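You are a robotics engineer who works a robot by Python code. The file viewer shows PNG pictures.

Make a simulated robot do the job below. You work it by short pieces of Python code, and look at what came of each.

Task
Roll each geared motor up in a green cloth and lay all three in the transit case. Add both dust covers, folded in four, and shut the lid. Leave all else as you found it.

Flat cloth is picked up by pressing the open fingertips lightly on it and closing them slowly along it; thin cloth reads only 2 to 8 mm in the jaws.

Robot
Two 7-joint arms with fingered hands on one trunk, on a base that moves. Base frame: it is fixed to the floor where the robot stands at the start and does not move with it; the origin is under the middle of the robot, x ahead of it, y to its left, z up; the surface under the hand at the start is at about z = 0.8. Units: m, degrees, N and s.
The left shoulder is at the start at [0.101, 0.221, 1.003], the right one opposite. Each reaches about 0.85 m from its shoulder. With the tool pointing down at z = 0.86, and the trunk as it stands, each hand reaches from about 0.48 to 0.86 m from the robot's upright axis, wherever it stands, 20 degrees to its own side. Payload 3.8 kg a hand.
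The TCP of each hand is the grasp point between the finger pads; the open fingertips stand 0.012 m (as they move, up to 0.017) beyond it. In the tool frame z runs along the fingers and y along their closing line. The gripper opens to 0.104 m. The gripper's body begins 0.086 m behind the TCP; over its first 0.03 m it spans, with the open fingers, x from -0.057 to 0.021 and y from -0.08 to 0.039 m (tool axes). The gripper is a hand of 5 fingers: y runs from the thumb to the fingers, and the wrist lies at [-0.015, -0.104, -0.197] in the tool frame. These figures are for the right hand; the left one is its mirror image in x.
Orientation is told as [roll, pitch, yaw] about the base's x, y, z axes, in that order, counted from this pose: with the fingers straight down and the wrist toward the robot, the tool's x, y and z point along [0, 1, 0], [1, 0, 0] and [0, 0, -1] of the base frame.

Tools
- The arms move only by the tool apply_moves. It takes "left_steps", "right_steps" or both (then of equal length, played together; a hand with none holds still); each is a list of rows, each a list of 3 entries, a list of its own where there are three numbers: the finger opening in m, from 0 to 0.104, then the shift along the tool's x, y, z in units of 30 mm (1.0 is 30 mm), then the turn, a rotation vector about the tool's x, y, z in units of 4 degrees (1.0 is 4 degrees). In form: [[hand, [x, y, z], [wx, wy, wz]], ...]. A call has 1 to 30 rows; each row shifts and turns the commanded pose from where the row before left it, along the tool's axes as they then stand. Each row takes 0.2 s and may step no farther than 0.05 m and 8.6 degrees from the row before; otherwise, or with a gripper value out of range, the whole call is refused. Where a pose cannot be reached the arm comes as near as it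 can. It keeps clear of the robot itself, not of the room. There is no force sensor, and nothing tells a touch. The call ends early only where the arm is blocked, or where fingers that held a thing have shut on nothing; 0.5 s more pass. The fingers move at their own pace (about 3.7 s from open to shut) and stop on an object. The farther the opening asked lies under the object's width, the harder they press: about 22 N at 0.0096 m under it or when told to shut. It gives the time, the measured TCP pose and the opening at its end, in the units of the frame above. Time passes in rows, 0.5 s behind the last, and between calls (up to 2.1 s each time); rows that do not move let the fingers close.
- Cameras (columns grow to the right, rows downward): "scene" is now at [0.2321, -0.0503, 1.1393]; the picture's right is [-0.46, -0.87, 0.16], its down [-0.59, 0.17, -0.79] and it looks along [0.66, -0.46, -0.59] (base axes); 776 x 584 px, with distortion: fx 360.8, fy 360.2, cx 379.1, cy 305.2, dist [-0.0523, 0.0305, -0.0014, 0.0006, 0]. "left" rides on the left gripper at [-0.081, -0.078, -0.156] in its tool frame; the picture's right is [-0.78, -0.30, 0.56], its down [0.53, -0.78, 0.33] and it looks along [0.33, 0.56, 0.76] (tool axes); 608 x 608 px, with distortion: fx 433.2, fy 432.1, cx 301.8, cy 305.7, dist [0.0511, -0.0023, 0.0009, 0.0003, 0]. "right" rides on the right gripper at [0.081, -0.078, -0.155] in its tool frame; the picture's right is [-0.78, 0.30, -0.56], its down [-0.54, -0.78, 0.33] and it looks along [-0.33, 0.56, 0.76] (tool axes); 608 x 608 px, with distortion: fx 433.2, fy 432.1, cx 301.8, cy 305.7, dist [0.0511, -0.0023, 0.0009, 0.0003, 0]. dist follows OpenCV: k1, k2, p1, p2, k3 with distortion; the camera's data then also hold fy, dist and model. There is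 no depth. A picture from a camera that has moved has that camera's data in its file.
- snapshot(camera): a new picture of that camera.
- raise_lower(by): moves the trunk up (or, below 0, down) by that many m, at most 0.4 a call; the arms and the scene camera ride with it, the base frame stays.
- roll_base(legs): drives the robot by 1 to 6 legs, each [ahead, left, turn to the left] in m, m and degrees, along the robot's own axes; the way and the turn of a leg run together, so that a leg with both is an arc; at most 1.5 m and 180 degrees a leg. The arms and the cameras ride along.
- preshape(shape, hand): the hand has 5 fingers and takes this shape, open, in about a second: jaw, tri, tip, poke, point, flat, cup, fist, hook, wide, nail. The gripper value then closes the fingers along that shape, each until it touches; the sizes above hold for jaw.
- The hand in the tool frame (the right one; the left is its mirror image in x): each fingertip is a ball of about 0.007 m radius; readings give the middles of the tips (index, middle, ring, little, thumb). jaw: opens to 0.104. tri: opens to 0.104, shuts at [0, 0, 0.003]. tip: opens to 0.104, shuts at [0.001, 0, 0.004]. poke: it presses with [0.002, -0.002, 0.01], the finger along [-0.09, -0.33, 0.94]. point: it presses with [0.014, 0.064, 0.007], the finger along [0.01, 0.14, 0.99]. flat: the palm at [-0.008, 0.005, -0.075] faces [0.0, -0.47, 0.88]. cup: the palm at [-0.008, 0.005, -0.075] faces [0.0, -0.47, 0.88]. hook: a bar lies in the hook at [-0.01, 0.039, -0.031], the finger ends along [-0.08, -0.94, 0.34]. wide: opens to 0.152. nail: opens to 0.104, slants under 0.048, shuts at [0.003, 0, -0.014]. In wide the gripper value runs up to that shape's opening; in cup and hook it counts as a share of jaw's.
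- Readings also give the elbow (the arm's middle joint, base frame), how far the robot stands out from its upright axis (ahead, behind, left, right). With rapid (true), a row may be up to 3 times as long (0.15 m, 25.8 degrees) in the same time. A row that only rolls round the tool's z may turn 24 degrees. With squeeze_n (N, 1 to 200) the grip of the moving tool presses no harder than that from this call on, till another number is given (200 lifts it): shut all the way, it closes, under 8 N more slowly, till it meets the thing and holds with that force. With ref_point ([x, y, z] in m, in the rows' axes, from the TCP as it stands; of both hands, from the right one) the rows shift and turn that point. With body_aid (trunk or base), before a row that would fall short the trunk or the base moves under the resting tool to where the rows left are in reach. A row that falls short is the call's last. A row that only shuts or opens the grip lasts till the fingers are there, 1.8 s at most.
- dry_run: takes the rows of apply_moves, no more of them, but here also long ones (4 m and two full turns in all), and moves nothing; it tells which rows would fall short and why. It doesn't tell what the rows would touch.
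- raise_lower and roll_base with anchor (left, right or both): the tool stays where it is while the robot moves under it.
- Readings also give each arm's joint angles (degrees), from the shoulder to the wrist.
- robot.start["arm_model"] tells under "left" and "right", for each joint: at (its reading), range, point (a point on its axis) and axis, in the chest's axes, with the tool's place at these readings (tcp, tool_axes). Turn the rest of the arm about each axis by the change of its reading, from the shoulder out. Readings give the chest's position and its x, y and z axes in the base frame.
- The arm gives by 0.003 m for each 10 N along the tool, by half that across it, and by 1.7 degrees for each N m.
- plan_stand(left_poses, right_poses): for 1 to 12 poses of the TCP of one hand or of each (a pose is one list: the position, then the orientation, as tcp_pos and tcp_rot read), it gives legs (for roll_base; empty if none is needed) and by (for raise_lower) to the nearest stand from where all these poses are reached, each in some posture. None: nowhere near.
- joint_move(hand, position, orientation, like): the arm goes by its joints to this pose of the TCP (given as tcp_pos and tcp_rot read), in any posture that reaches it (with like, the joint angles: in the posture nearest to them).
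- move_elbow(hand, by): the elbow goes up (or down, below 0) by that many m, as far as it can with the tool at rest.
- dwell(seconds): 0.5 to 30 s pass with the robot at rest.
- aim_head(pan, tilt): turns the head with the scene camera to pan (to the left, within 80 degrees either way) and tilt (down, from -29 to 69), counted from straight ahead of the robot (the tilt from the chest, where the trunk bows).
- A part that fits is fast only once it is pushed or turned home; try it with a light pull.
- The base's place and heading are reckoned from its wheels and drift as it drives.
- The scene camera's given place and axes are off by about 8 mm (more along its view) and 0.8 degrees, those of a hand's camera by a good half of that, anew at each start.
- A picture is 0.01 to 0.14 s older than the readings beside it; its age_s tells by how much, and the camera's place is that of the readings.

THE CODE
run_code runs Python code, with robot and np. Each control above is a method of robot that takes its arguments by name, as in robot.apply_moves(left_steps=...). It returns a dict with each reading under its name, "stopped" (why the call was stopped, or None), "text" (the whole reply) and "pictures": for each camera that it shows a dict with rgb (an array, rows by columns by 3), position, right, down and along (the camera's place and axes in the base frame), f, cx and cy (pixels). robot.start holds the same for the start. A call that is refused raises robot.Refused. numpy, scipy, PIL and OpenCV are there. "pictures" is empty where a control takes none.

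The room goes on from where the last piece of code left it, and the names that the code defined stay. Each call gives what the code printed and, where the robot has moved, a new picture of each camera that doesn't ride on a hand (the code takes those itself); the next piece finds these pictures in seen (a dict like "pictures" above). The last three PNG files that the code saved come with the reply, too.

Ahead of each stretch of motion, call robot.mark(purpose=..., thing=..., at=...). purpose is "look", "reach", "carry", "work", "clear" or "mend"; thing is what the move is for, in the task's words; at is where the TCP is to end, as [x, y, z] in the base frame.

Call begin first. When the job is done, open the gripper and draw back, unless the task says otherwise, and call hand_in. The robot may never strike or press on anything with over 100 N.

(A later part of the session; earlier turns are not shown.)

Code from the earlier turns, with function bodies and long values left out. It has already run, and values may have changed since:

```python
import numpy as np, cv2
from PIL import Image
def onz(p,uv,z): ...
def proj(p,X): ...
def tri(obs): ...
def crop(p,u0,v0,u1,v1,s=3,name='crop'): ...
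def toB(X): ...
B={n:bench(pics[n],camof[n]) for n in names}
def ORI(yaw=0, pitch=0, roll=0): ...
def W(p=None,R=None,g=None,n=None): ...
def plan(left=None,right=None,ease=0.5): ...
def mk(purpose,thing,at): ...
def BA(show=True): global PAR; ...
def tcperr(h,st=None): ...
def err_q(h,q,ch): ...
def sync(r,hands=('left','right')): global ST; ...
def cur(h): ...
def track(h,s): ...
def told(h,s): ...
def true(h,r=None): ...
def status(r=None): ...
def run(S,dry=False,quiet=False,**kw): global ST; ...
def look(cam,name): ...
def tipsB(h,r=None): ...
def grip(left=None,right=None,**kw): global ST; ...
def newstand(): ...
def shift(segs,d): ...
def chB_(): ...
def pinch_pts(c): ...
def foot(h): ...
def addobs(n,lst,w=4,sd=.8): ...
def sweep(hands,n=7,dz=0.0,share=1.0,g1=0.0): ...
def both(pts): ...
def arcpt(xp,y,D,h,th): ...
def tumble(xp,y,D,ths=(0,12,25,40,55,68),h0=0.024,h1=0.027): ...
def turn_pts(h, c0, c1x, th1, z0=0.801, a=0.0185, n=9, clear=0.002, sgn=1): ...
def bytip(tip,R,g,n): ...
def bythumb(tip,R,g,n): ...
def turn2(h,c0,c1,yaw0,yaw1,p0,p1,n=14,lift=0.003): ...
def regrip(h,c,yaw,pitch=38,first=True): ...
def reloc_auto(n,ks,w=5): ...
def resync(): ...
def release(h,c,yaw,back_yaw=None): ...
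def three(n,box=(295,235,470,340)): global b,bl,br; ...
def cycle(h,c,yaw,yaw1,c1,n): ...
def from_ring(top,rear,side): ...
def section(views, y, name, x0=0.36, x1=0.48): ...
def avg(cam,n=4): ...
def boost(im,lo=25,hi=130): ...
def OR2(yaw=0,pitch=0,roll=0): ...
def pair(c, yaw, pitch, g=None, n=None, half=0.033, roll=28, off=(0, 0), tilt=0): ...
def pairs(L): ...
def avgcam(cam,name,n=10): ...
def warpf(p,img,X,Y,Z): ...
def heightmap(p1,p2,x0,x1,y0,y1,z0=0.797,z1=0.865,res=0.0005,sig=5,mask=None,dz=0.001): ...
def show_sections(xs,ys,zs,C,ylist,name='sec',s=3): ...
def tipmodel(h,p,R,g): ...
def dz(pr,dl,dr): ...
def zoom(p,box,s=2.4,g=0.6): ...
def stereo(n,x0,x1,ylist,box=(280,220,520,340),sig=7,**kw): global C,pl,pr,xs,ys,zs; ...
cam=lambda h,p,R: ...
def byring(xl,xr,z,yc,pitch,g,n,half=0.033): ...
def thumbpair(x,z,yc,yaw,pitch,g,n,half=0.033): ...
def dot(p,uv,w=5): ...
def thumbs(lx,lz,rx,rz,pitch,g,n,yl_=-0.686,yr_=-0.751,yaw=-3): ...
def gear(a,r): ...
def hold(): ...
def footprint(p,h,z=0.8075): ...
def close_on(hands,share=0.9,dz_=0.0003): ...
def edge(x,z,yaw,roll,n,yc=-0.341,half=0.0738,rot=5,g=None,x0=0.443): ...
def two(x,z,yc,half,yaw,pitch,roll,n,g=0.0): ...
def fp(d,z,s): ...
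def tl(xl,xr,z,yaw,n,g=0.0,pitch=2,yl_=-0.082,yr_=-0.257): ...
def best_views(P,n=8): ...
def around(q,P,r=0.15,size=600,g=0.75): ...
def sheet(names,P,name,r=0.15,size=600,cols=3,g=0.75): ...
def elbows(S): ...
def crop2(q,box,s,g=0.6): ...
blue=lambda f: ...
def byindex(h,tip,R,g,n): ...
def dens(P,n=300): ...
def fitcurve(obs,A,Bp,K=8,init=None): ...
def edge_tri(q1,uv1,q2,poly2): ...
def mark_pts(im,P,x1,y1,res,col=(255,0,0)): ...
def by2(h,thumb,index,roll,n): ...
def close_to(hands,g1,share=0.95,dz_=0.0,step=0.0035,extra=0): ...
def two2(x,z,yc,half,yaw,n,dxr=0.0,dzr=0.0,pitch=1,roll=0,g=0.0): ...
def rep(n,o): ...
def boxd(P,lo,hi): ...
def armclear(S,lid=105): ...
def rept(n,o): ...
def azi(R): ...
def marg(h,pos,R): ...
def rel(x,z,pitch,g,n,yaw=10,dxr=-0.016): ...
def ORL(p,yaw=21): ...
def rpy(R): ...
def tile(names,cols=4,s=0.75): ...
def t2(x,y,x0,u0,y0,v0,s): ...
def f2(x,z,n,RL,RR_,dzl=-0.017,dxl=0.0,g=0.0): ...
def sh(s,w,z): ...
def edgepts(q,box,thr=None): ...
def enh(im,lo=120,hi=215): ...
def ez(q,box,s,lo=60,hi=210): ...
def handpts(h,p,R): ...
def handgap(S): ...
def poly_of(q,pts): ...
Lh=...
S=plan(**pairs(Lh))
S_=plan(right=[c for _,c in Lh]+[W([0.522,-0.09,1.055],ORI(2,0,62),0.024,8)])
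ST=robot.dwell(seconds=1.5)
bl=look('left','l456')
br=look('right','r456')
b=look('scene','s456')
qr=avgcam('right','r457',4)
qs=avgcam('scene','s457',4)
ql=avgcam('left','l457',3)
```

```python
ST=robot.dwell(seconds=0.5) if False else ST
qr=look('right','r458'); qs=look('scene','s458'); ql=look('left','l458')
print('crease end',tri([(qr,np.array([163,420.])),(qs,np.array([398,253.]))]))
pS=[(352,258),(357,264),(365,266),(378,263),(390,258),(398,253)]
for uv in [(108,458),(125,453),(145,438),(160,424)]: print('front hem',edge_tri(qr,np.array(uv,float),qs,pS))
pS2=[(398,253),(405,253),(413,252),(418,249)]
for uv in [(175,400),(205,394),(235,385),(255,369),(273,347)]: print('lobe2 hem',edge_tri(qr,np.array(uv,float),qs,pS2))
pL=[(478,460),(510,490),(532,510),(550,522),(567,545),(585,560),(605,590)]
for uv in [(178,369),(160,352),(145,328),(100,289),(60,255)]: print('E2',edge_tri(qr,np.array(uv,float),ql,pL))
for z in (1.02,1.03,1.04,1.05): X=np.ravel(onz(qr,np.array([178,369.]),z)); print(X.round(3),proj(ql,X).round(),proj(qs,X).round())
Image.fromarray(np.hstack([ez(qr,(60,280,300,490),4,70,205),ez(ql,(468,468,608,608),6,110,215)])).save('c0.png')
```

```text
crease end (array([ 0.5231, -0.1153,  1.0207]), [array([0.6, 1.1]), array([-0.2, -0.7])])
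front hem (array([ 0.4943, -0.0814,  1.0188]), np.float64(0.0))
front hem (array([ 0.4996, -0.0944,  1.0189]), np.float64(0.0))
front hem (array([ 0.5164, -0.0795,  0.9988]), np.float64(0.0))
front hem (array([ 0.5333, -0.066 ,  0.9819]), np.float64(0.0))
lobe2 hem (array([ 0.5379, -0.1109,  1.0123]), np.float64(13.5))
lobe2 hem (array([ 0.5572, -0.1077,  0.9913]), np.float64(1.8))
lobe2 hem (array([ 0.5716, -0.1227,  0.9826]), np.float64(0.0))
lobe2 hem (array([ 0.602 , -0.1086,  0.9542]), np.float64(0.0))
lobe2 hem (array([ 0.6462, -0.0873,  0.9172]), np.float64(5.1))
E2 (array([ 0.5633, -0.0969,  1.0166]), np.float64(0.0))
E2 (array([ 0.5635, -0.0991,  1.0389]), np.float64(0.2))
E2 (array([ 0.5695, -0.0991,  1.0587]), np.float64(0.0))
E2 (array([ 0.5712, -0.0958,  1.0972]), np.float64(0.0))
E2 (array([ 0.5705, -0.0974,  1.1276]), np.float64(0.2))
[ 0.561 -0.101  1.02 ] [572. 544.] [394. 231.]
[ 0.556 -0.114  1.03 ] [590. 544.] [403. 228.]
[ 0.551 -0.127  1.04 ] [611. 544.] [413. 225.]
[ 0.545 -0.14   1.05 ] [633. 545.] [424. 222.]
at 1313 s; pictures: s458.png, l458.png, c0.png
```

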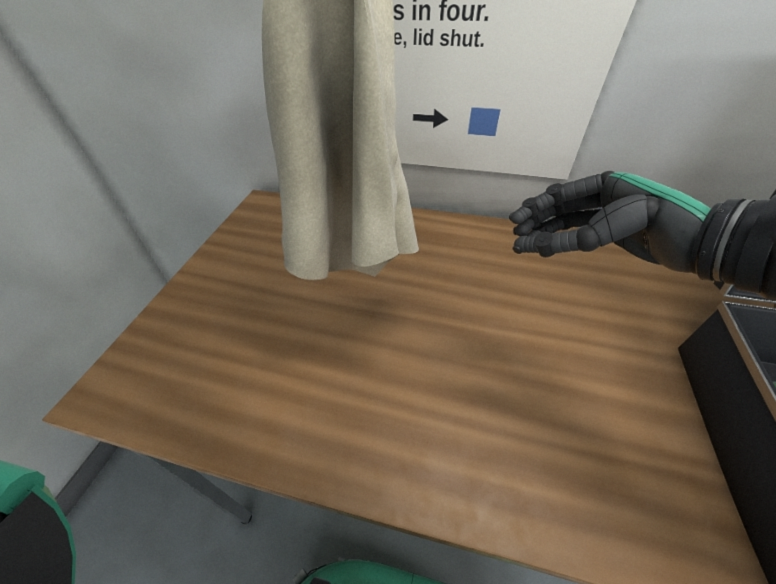

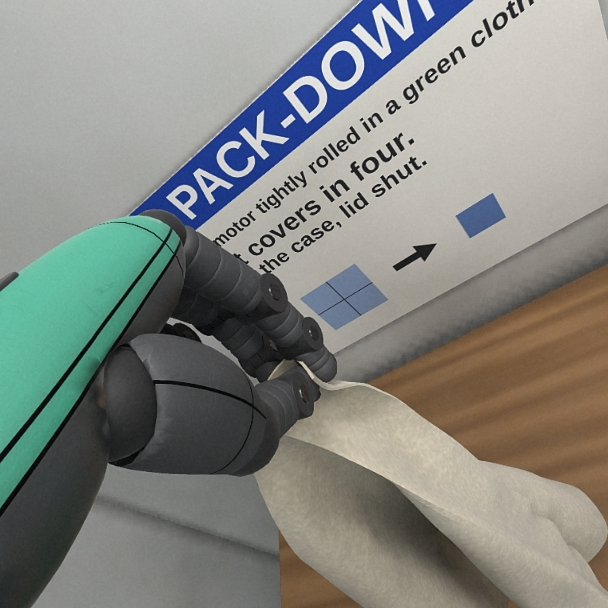

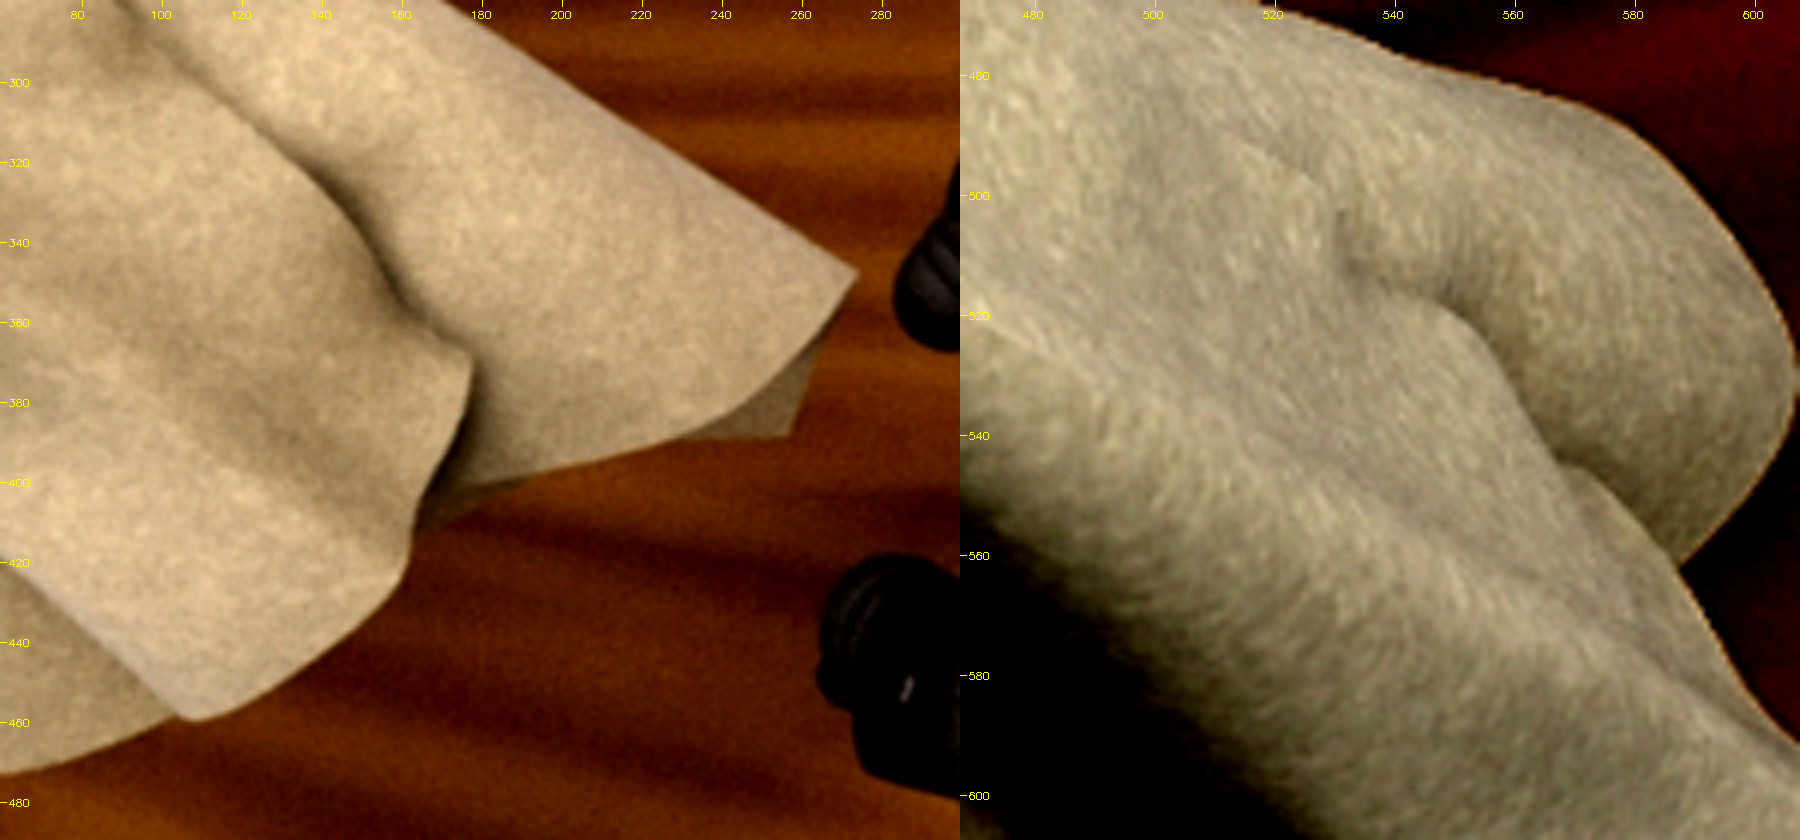

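```python
ch=chB_()
for yaw in (10,-10,-30,-50):
    print(yaw,[[marg('left',[0.56,-0.085,1.31],ORI(yaw,p_,r_)) for p_ in (-20,-8,5)] for r_ in (-25,-45,-60)])
names=[k for k in ['s370','s372','r372','s394','r394','s396','r396','s400','s401','s404','l404'] if k in B]
ims=[]
for k in names:
    im=cv2.resize(B[k]['rgb'],(460,460 if k[0]!='s' else 346)); im=np.vstack([im,np.zeros((460-im.shape[0],460,3),np.uint8)]); cv2.putText(im,k,(10,20),0,0.6,(0,255,255),2); ims.append(im)
while len(ims)%4: ims.append(ims[0]*0)
Image.fromarray(np.vstack([np.hstack(ims[i:i+4]) for i in range(0,len(ims),4)])).save('c0.png')
```

```text
10 [[17.0, 22.0, 26.0], [30.0, 35.0, 34.0], [39.0, 37.0, 27.0]]
-10 [[15.0, 23.0, 30.0], [22.0, 31.0, 40.0], [27.0, 37.0, 40.0]]
-30 [[8.0, 19.0, 28.0], [9.0, 21.0, 32.0], [12.0, 23.0, 34.0]]
-50 [[1.0, 10.0, 22.0], [-1, 7.0, 20.0], [-1, 6.0, 20.0]]
at 1313 s; pictures: c0.png
```

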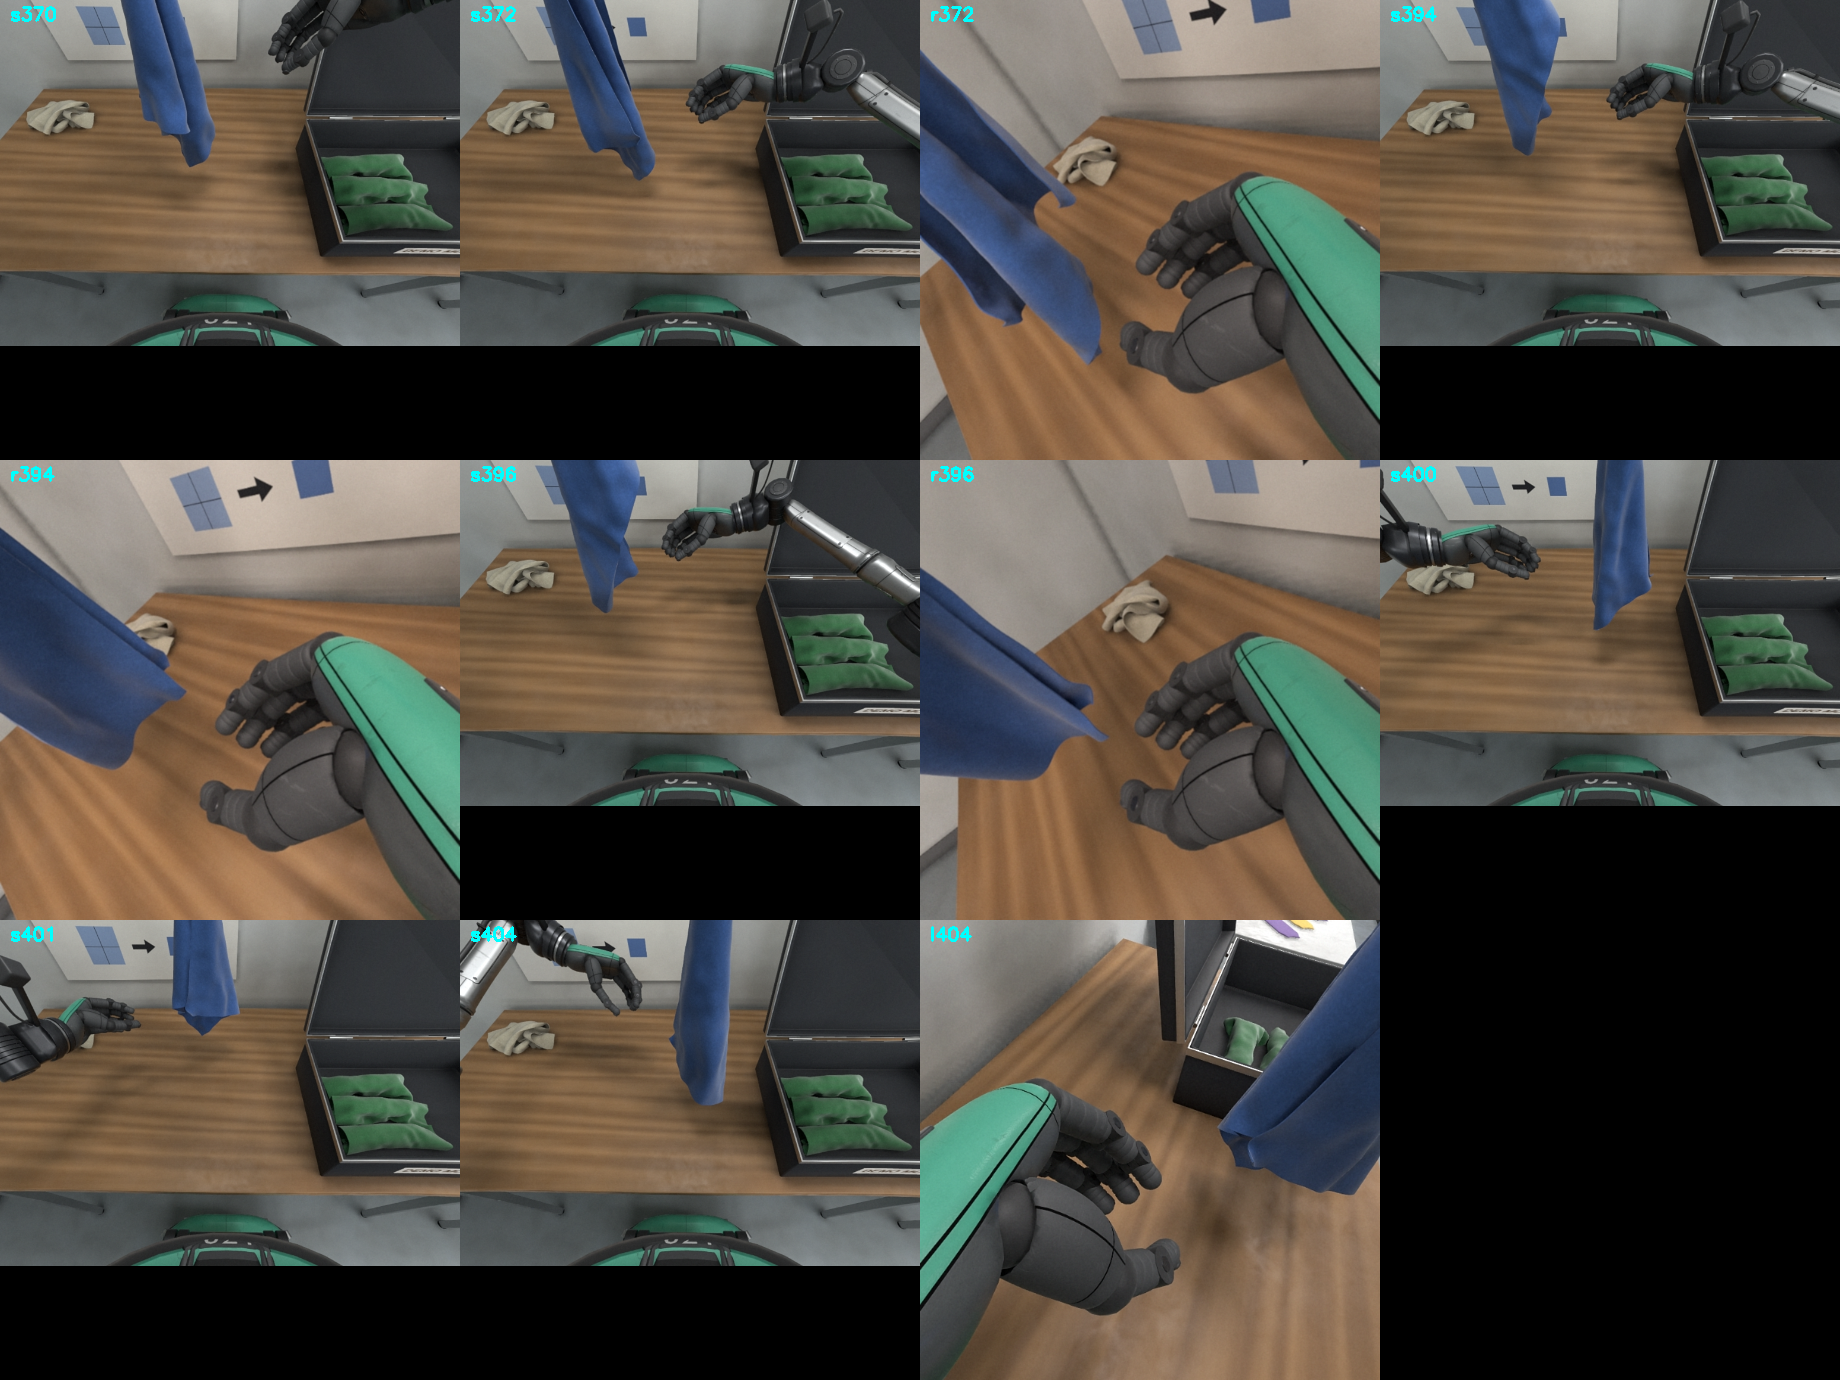

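```python
S=plan(left=[W([0.565,-0.075,1.315],ORI(-25,-12,-45),0.0,10)])
ok=run(S,dry=True); elbows(S)
if ok:
    mk('mend','beige dust cover',S['left'][-1][0])
    try: run(S)
    except RuntimeError as e: print(e)
    ST=robot.dwell(seconds=1.5)
    bl=look('left','l459'); br=look('right','r459'); b=look('scene','s459')
    Image.fromarray(np.hstack([bl['rgb'],br['rgb']])).resize((1824,912)).save('c1.png'); crop(b,240,0,560,340,3,'c0');
```

```text
10 rows: every row is in reach
left elbow zmin 1.22 end [0.36 0.18 1.22] margin 12.0 j 5 qend [110.  38. -52.  66. 118. -99.  32.]
left B [ 0.5645 -0.0777  1.3163] lag [-0.4 -2.3  0.9] ang 0.1 w 0.0003 q [ 108   35  -44   66  113 -102   34] elb [0.37 0.17 1.22]
right B [ 0.5304 -0.2417  1.0652] lag [ 0.4 -1.9  0.3] ang 0.3 w 0.0231 q [ 75  71 -69 131  72 -27  86] elb [ 0.24 -0.69  1.12]
t 1315.9 stopped None
at 1320 s; pictures: scene, s459.png, c1.png, c0.png
```

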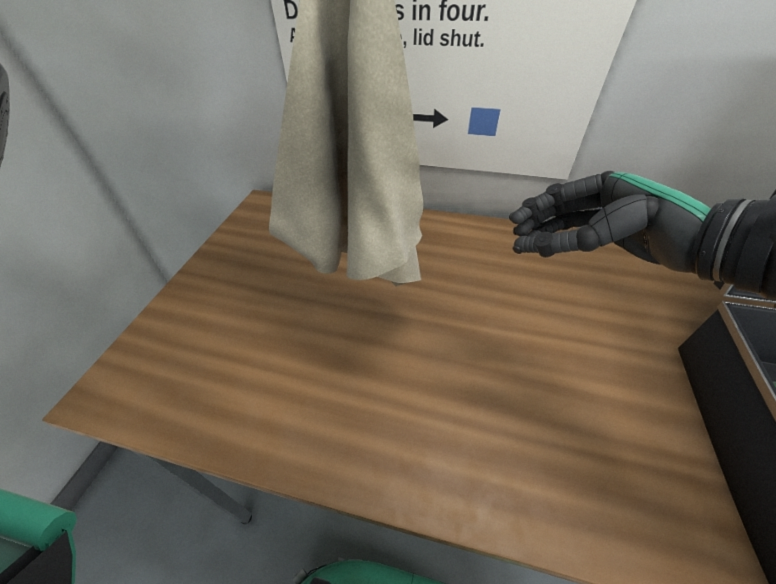

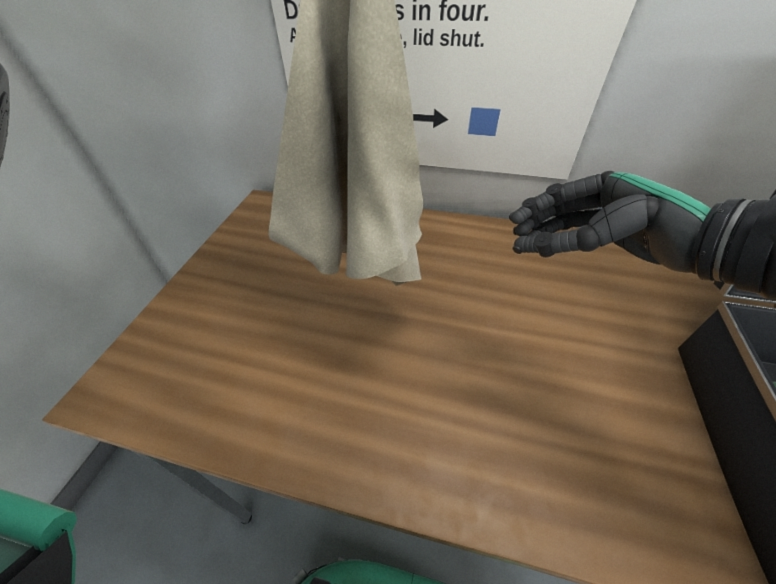

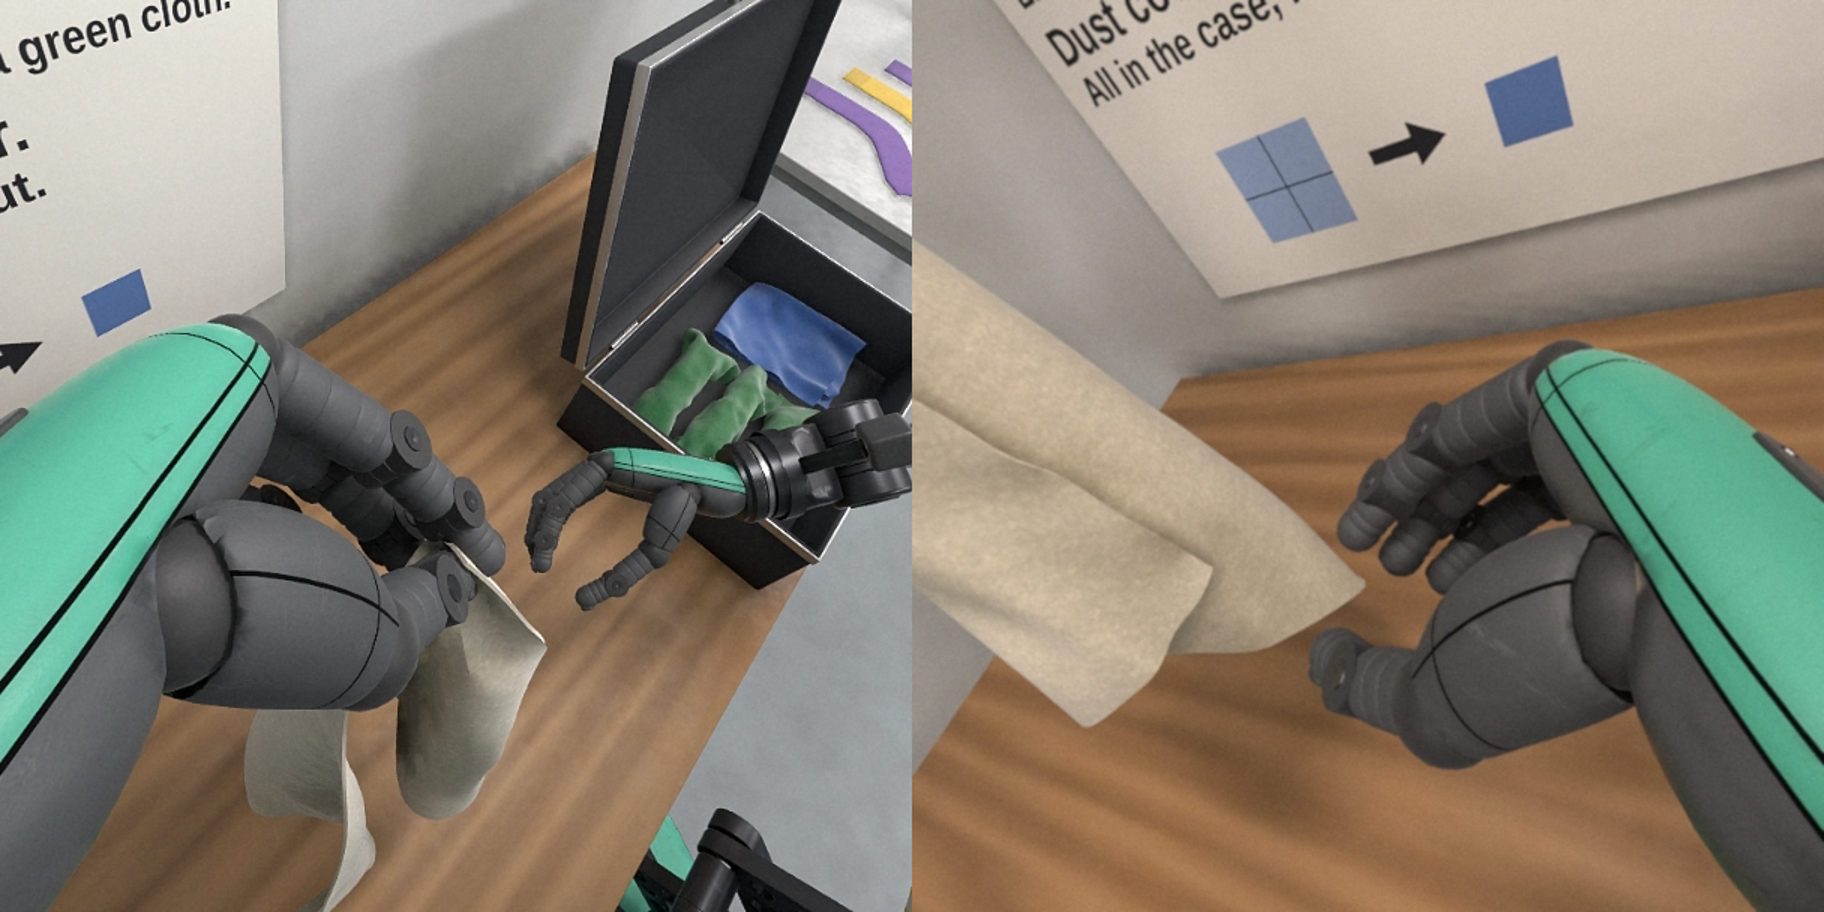

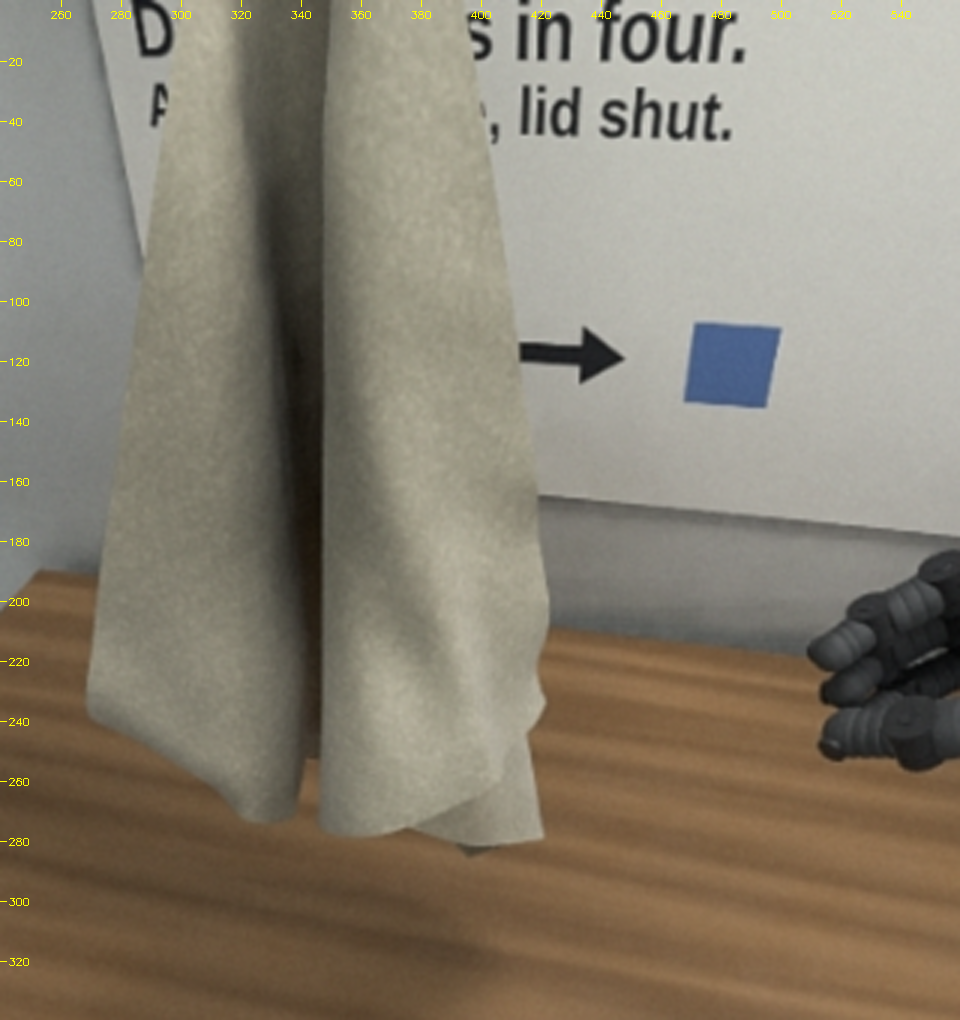

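```python
import inspect
status()
```

```text
left B [ 0.5649 -0.0774  1.316 ] lag [ 0.  -2.   0.6] ang 0.2 w 0.0003 q [ 108   35  -44   66  113 -102   34] elb [0.37 0.17 1.22]
right B [ 0.5306 -0.2416  1.065 ] lag [ 0.6 -1.7  0.1] ang 0.3 w 0.0231 q [ 75  71 -69 131  72 -27  86] elb [ 0.24 -0.69  1.12]
t 1317.7 stopped None
at 1320 s; pictures: none, as the robot has not moved
```

```python
s=look('scene','s460'); l=look('left','l460'); r_=look('right','r460')
Image.fromarray(np.hstack([ez(s,(280,60,520,330),3)[:800],cv2.resize(ez(r_,(0,150,450,608),2),(786,800))])).save('v1.png')
Image.fromarray(l['rgb']).save('v2.png')
Image.fromarray(s['rgb']).save('v3.png')
print(tri([(r_,(200,378)),(s,(421,234))]),tri([(r_,(171,437)),(s,(405,260))]),tri([(r_,(118,484)),(s,(350,276))]),tri([(r_,(302,389)),(s,(420,279))]))
print(s['position'],r_['position'],l['position'])
```

```text
(array([ 0.5519, -0.1362,  1.0284]), [array([-0.1, -0.1]), array([0. , 0.1])]) (array([ 0.5151, -0.1254,  1.0178]), [array([-0. , -0.1]), array([0., 0.])]) (array([ 0.4876, -0.0703,  0.9994]), [array([-4.8, -7.5]), array([2.1, 4.9])]) (array([ 0.6095, -0.1295,  0.9047]), [array([1.8, 2.9]), array([-0.8, -1.8])])
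[ 0.2128518  -0.18490297  1.28476416] [ 0.46021788 -0.34510014  1.20997232] [ 0.55445906 -0.0091321   1.48365871]
at 1323 s; pictures: v1.png, v2.png, v3.png
```

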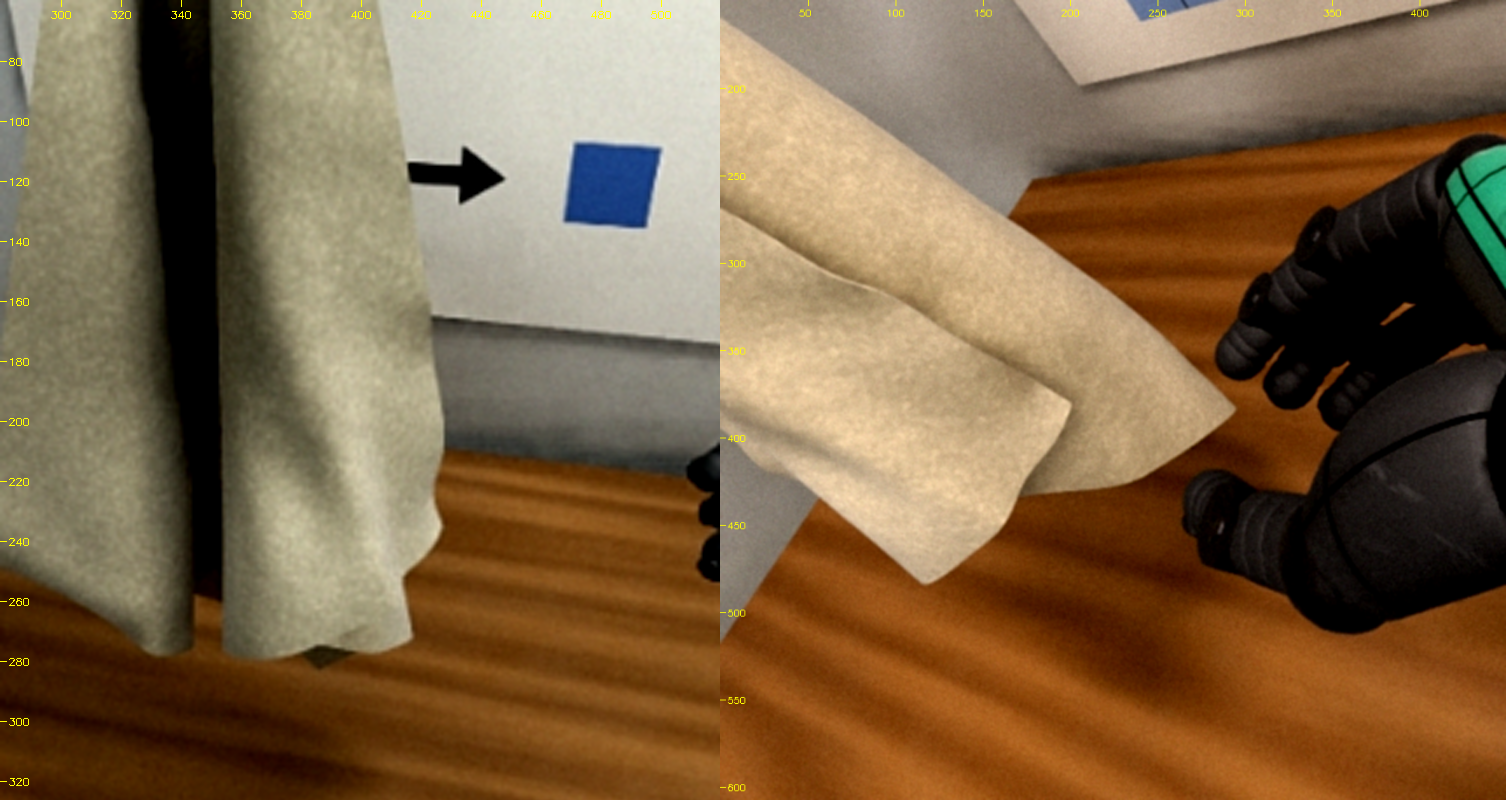

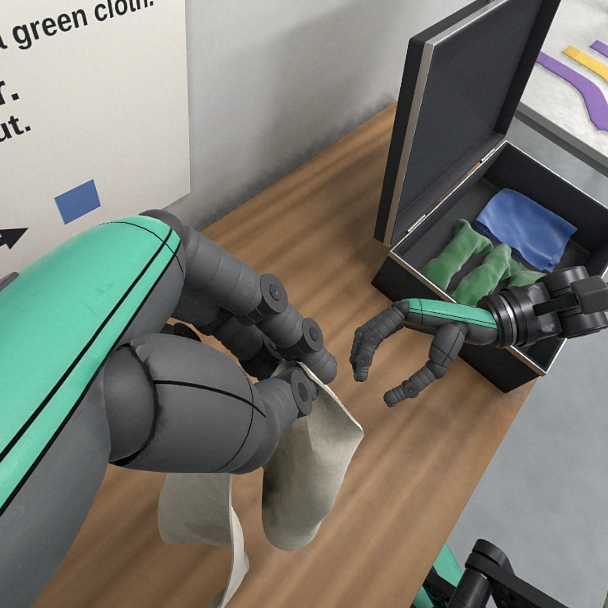

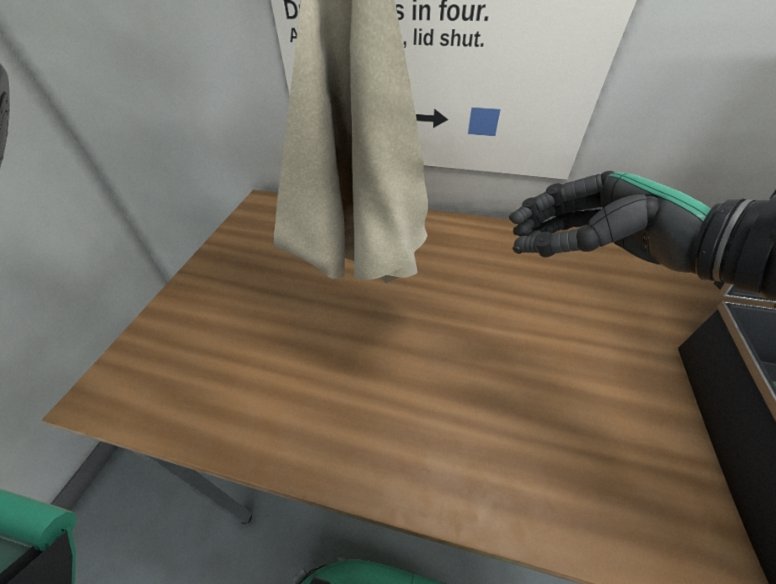

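```python
Image.fromarray(np.hstack([ez(s,(380,170,450,290),7),cv2.resize(ez(r_,(90,300,250,500),4),(672,840))])).save('v1.png')
Image.fromarray(ez(l,(140,330,400,608),3)).save('v2.png')
for X in [(0.5519,-0.1362,1.0284),(0.5151,-0.1254,1.0178),(0.4876,-0.0703,0.9994),(0.6095,-0.1295,0.9047)]: print(X,proj(l,X).round())
ch=chB_()
for y in (-25,-45,-60,-75,-90):
    print(y,[ (p,marg('left',p,ORI(y,-12,-45))) for p in [(0.565,-0.077,1.316),(0.55,-0.05,1.316)]])
```

```text
(0.5519, -0.1362, 1.0284) [292. 449.]
(0.5151, -0.1254, 1.0178) [310. 485.]
(0.4876, -0.0703, 0.9994) [291. 554.]
(0.6095, -0.1295, 0.9047) [238. 441.]
-25 [((0.565, -0.077, 1.316), 19.0), ((0.55, -0.05, 1.316), 18.0)]
-45 [((0.565, -0.077, 1.316), 4.0), ((0.55, -0.05, 1.316), 4.0)]
-60 [((0.565, -0.077, 1.316), -1), ((0.55, -0.05, 1.316), -1)]
-75 [((0.565, -0.077, 1.316), -1), ((0.55, -0.05, 1.316), -1)]
-90 [((0.565, -0.077, 1.316), -1), ((0.55, -0.05, 1.316), -1)]
at 1323 s; pictures: v1.png, v2.png
```

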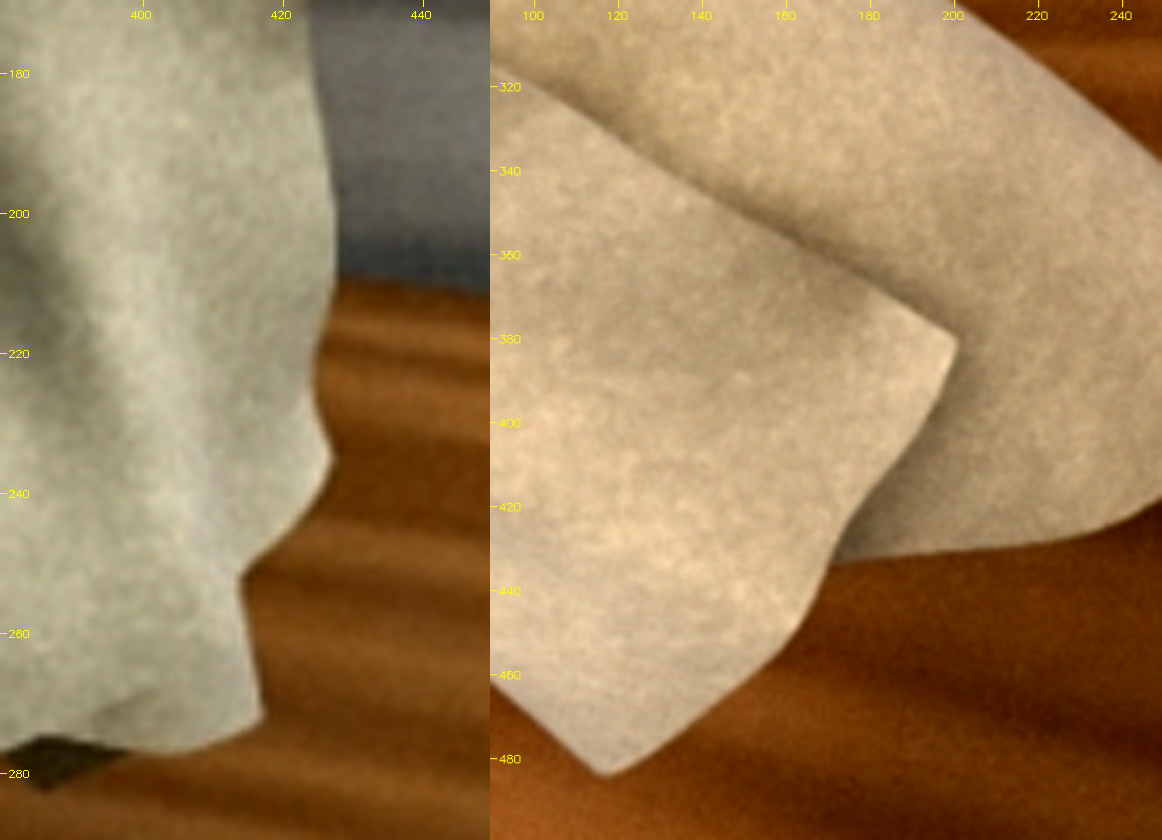

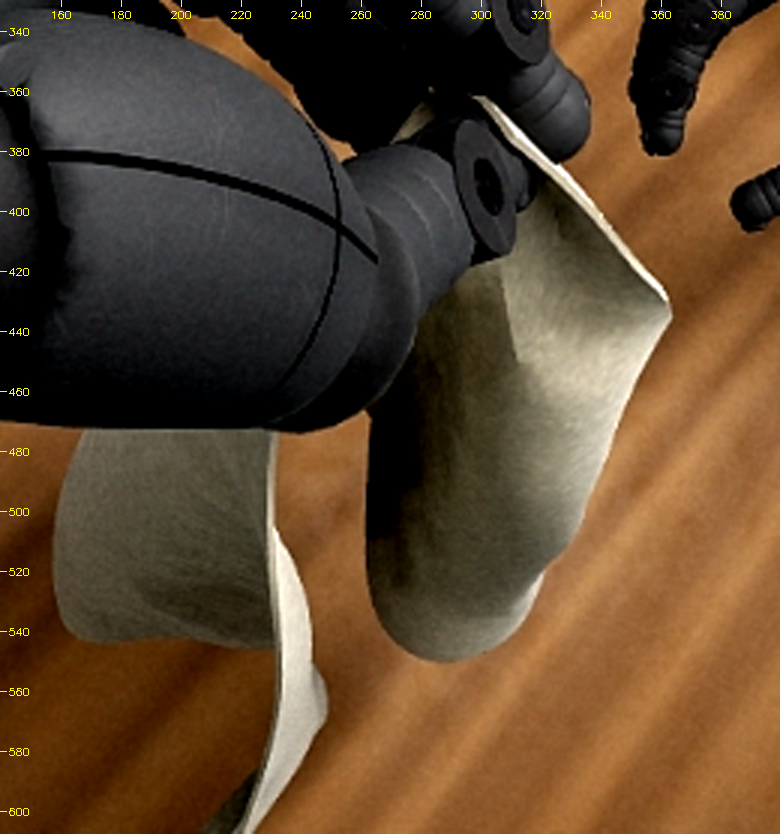

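```python
print('C2',tri([(r_,(201,381)),(s,(427,235))]))
hemR=[(201,381),(197,393),(189,406),(177,421),(170,434),(165,447),(158,456),(140,470),(117,484)]
for uv in [(423,244),(414,252),(415,260),(417,272),(408,277),(395,276)]:
    print(uv,edge_tri(s,uv,r_,hemR))
edgeR=[(201,381),(180,368),(160,357),(140,346),(120,333),(90,315),(60,303),(0,268)]
for uv in [(424,224),(427,205),(425,185),(423,160)]:
    print(uv,edge_tri(s,uv,r_,edgeR))
print()
for y in (-35,-45,-55,-65,-75):
    print(y,[ ((pt,rl),marg('left',(0.56,-0.07,1.30),ORI(y,pt,rl))) for pt,rl in [(-12,-45),(0,-45),(10,-45),(-12,-30),(0,-30),(10,-30)]])
for y in (0,15,30,45,60):
    print('R',y,[((pt,rl),marg('right',(0.53,-0.13,1.04),ORI(y,pt,rl))) for pt,rl in [(0,62),(20,62),(0,80),(-20,62),(0,45)]])
```

```text
C2 (array([ 0.5474, -0.1436,  1.0323]), [array([0.4, 0.7]), array([-0.1, -0.5])])
(423, 244) (array([ 0.5311, -0.1421,  1.031 ]), np.float64(0.0))
(414, 252) (array([ 0.5194, -0.1344,  1.0277]), np.float64(0.0))
(415, 260) (array([ 0.5038, -0.1385,  1.03  ]), np.float64(0.0))
(417, 272) (array([ 0.4904, -0.1414,  1.0318]), np.float64(19.0))
(408, 277) (array([ 0.4915, -0.1316,  1.0227]), np.float64(21.2))
(395, 276) (array([ 0.4949, -0.1176,  1.0142]), np.float64(10.3))
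(424, 224) (array([ 0.5474, -0.1395,  1.046 ]), np.float64(0.1))
(427, 205) (array([ 0.5421, -0.142 ,  1.0739]), np.float64(0.1))
(425, 185) (array([ 0.5407, -0.1387,  1.0973]), np.float64(0.4))
(423, 160) (array([ 0.5356, -0.136 ,  1.1255]), np.float64(0.4))

-35 [((-12, -45), 14.0), ((0, -45), 25.0), ((10, -45), 34.0), ((-12, -30), 14.0), ((0, -30), 24.0), ((10, -30), 33.0)]
-45 [((-12, -45), 6.0), ((0, -45), 18.0), ((10, -45), 27.0), ((-12, -30), 9.0), ((0, -30), 20.0), ((10, -30), 28.0)]
-55 [((-12, -45), 1.0), ((0, -45), 11.0), ((10, -45), 20.0), ((-12, -30), 2.0), ((0, -30), 14.0), ((10, -30), 23.0)]
-65 [((-12, -45), -1), ((0, -45), 2.0), ((10, -45), 13.0), ((-12, -30), 1.0), ((0, -30), 7.0), ((10, -30), 16.0)]
-75 [((-12, -45), -1), ((0, -45), -1), ((10, -45), 3.0), ((-12, -30), -1), ((0, -30), 1.0), ((10, -30), 9.0)]
R 0 [((0, 62), 15.0), ((20, 62), 9.0), ((0, 80), 17.0), ((-20, 62), 30.0), ((0, 45), 18.0)]
R 15 [((0, 62), 25.0), ((20, 62), 13.0), ((0, 80), 27.0), ((-20, 62), 43.0), ((0, 45), 25.0)]
R 30 [((0, 62), 37.0), ((20, 62), 21.0), ((0, 80), 40.0), ((-20, 62), 46.0), ((0, 45), 34.0)]
R 45 [((0, 62), 49.0), ((20, 62), 33.0), ((0, 80), 37.0), ((-20, 62), 31.0), ((0, 45), 46.0)]
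R 60 [((0, 62), 38.0), ((20, 62), 47.0), ((0, 80), 33.0), ((-20, 62), 17.0), ((0, 45), 45.0)]
at 1323 s; pictures: none, as the robot has not moved
```

```python
for y in (-50,-60,-70):
    print('yaw',y)
    for x in (0.42,0.48,0.54,0.60):
        print(x,[(yy,marg('left',(x,yy,1.30),ORI(y,-12,-45))) for yy in (-0.25,-0.18,-0.1,0.0,0.1)])
```

```text
yaw -50
0.42 [(-0.25, 26.0), (-0.18, 21.0), (-0.1, 16.0), (0.0, 7.0), (0.1, 1.0)]
0.48 [(-0.25, 22.0), (-0.18, 18.0), (-0.1, 12.0), (0.0, 4.0), (0.1, -1)]
0.54 [(-0.25, 16.0), (-0.18, 13.0), (-0.1, 7.0), (0.0, 1.0), (0.1, -1)]
0.6 [(-0.25, -1), (-0.18, -1), (-0.1, -1), (0.0, -1), (0.1, -1)]
yaw -60
0.42 [(-0.25, 21.0), (-0.18, 16.0), (-0.1, 11.0), (0.0, 2.0), (0.1, -1)]
0.48 [(-0.25, 15.0), (-0.18, 12.0), (-0.1, 6.0), (0.0, 1.0), (0.1, -1)]
0.54 [(-0.25, 6.0), (-0.18, 4.0), (-0.1, 1.0), (0.0, -1), (0.1, -1)]
0.6 [(-0.25, -1), (-0.18, -1), (-0.1, -1), (0.0, -1), (0.1, -1)]
yaw -70
0.42 [(-0.25, 15.0), (-0.18, 11.0), (-0.1, 6.0), (0.0, 1.0), (0.1, -1)]
0.48 [(-0.25, 8.0), (-0.18, 5.0), (-0.1, 1.0), (0.0, -1), (0.1, -1)]
0.54 [(-0.25, -1), (-0.18, -1), (-0.1, -1), (0.0, -1), (0.1, -1)]
0.6 [(-0.25, -1), (-0.18, -1), (-0.1, -1), (0.0, -1), (0.1, -1)]
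at 1323 s; pictures: none, as the robot has not moved
```

```python
S=plan(left=[W((0.505,-0.105,1.312),ORI(-57,-12,-45),0.0,9)],right=[W((0.525,-0.24,1.066),ORI(36,0,66),0.024,9)])
elbows(S); armclear(S); handgap(S)
if run(S,dry=True):
    mk('reach','dust cover (beige), second corner',(0.525,-0.24,1.066)); run(S); robot.dwell(seconds=1.5)
    s=look('scene','s461'); l=look('left','l461'); r_=look('right','r461')
    Image.fromarray(np.hstack([s['rgb'],l['rgb'][:584]])).save('v1.png'); Image.fromarray(ez(r_,(0,150,450,608),2)).save('v2.png')
```

```text
left elbow zmin 1.22 end [0.39 0.12 1.23] margin 1.0 j 5 qend [ 110.   26.  -48.   58.  129. -114.   17.]
right elbow zmin 1.08 end [ 0.29 -0.65  1.08] margin 15.0 j 3 qend [ 68.  55. -57. 105. 131. -52.  17.]
left axis to case (np.float64(0.65), 0, 0) lid (np.float64(0.641), 8, 23) table (np.float64(0.384), 0, 3)
right axis to case (np.float64(0.174), 8, 11) lid (np.float64(0.191), 8, 23) table (np.float64(0.275), 8, 11)
hand gap (np.float64(0.281), (np.int64(5), np.int64(5)))
9 rows: every row is in reach
left B [ 0.506  -0.1071  1.3123] lag [ 1.  -2.1  0.3] ang 0.2 w 0.0003 q [ 110   26  -48   58  128 -114   17] elb [0.38 0.12 1.23]
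right B [ 0.5258 -0.241   1.0657] lag [ 0.7 -1.3 -0.2] ang 0.3 w 0.0231 q [ 70  56 -59 103 133 -52  15] elb [ 0.29 -0.65  1.08]
t 1325.4 stopped None
at 1329 s; pictures: scene, r461.png, v1.png, v2.png
```

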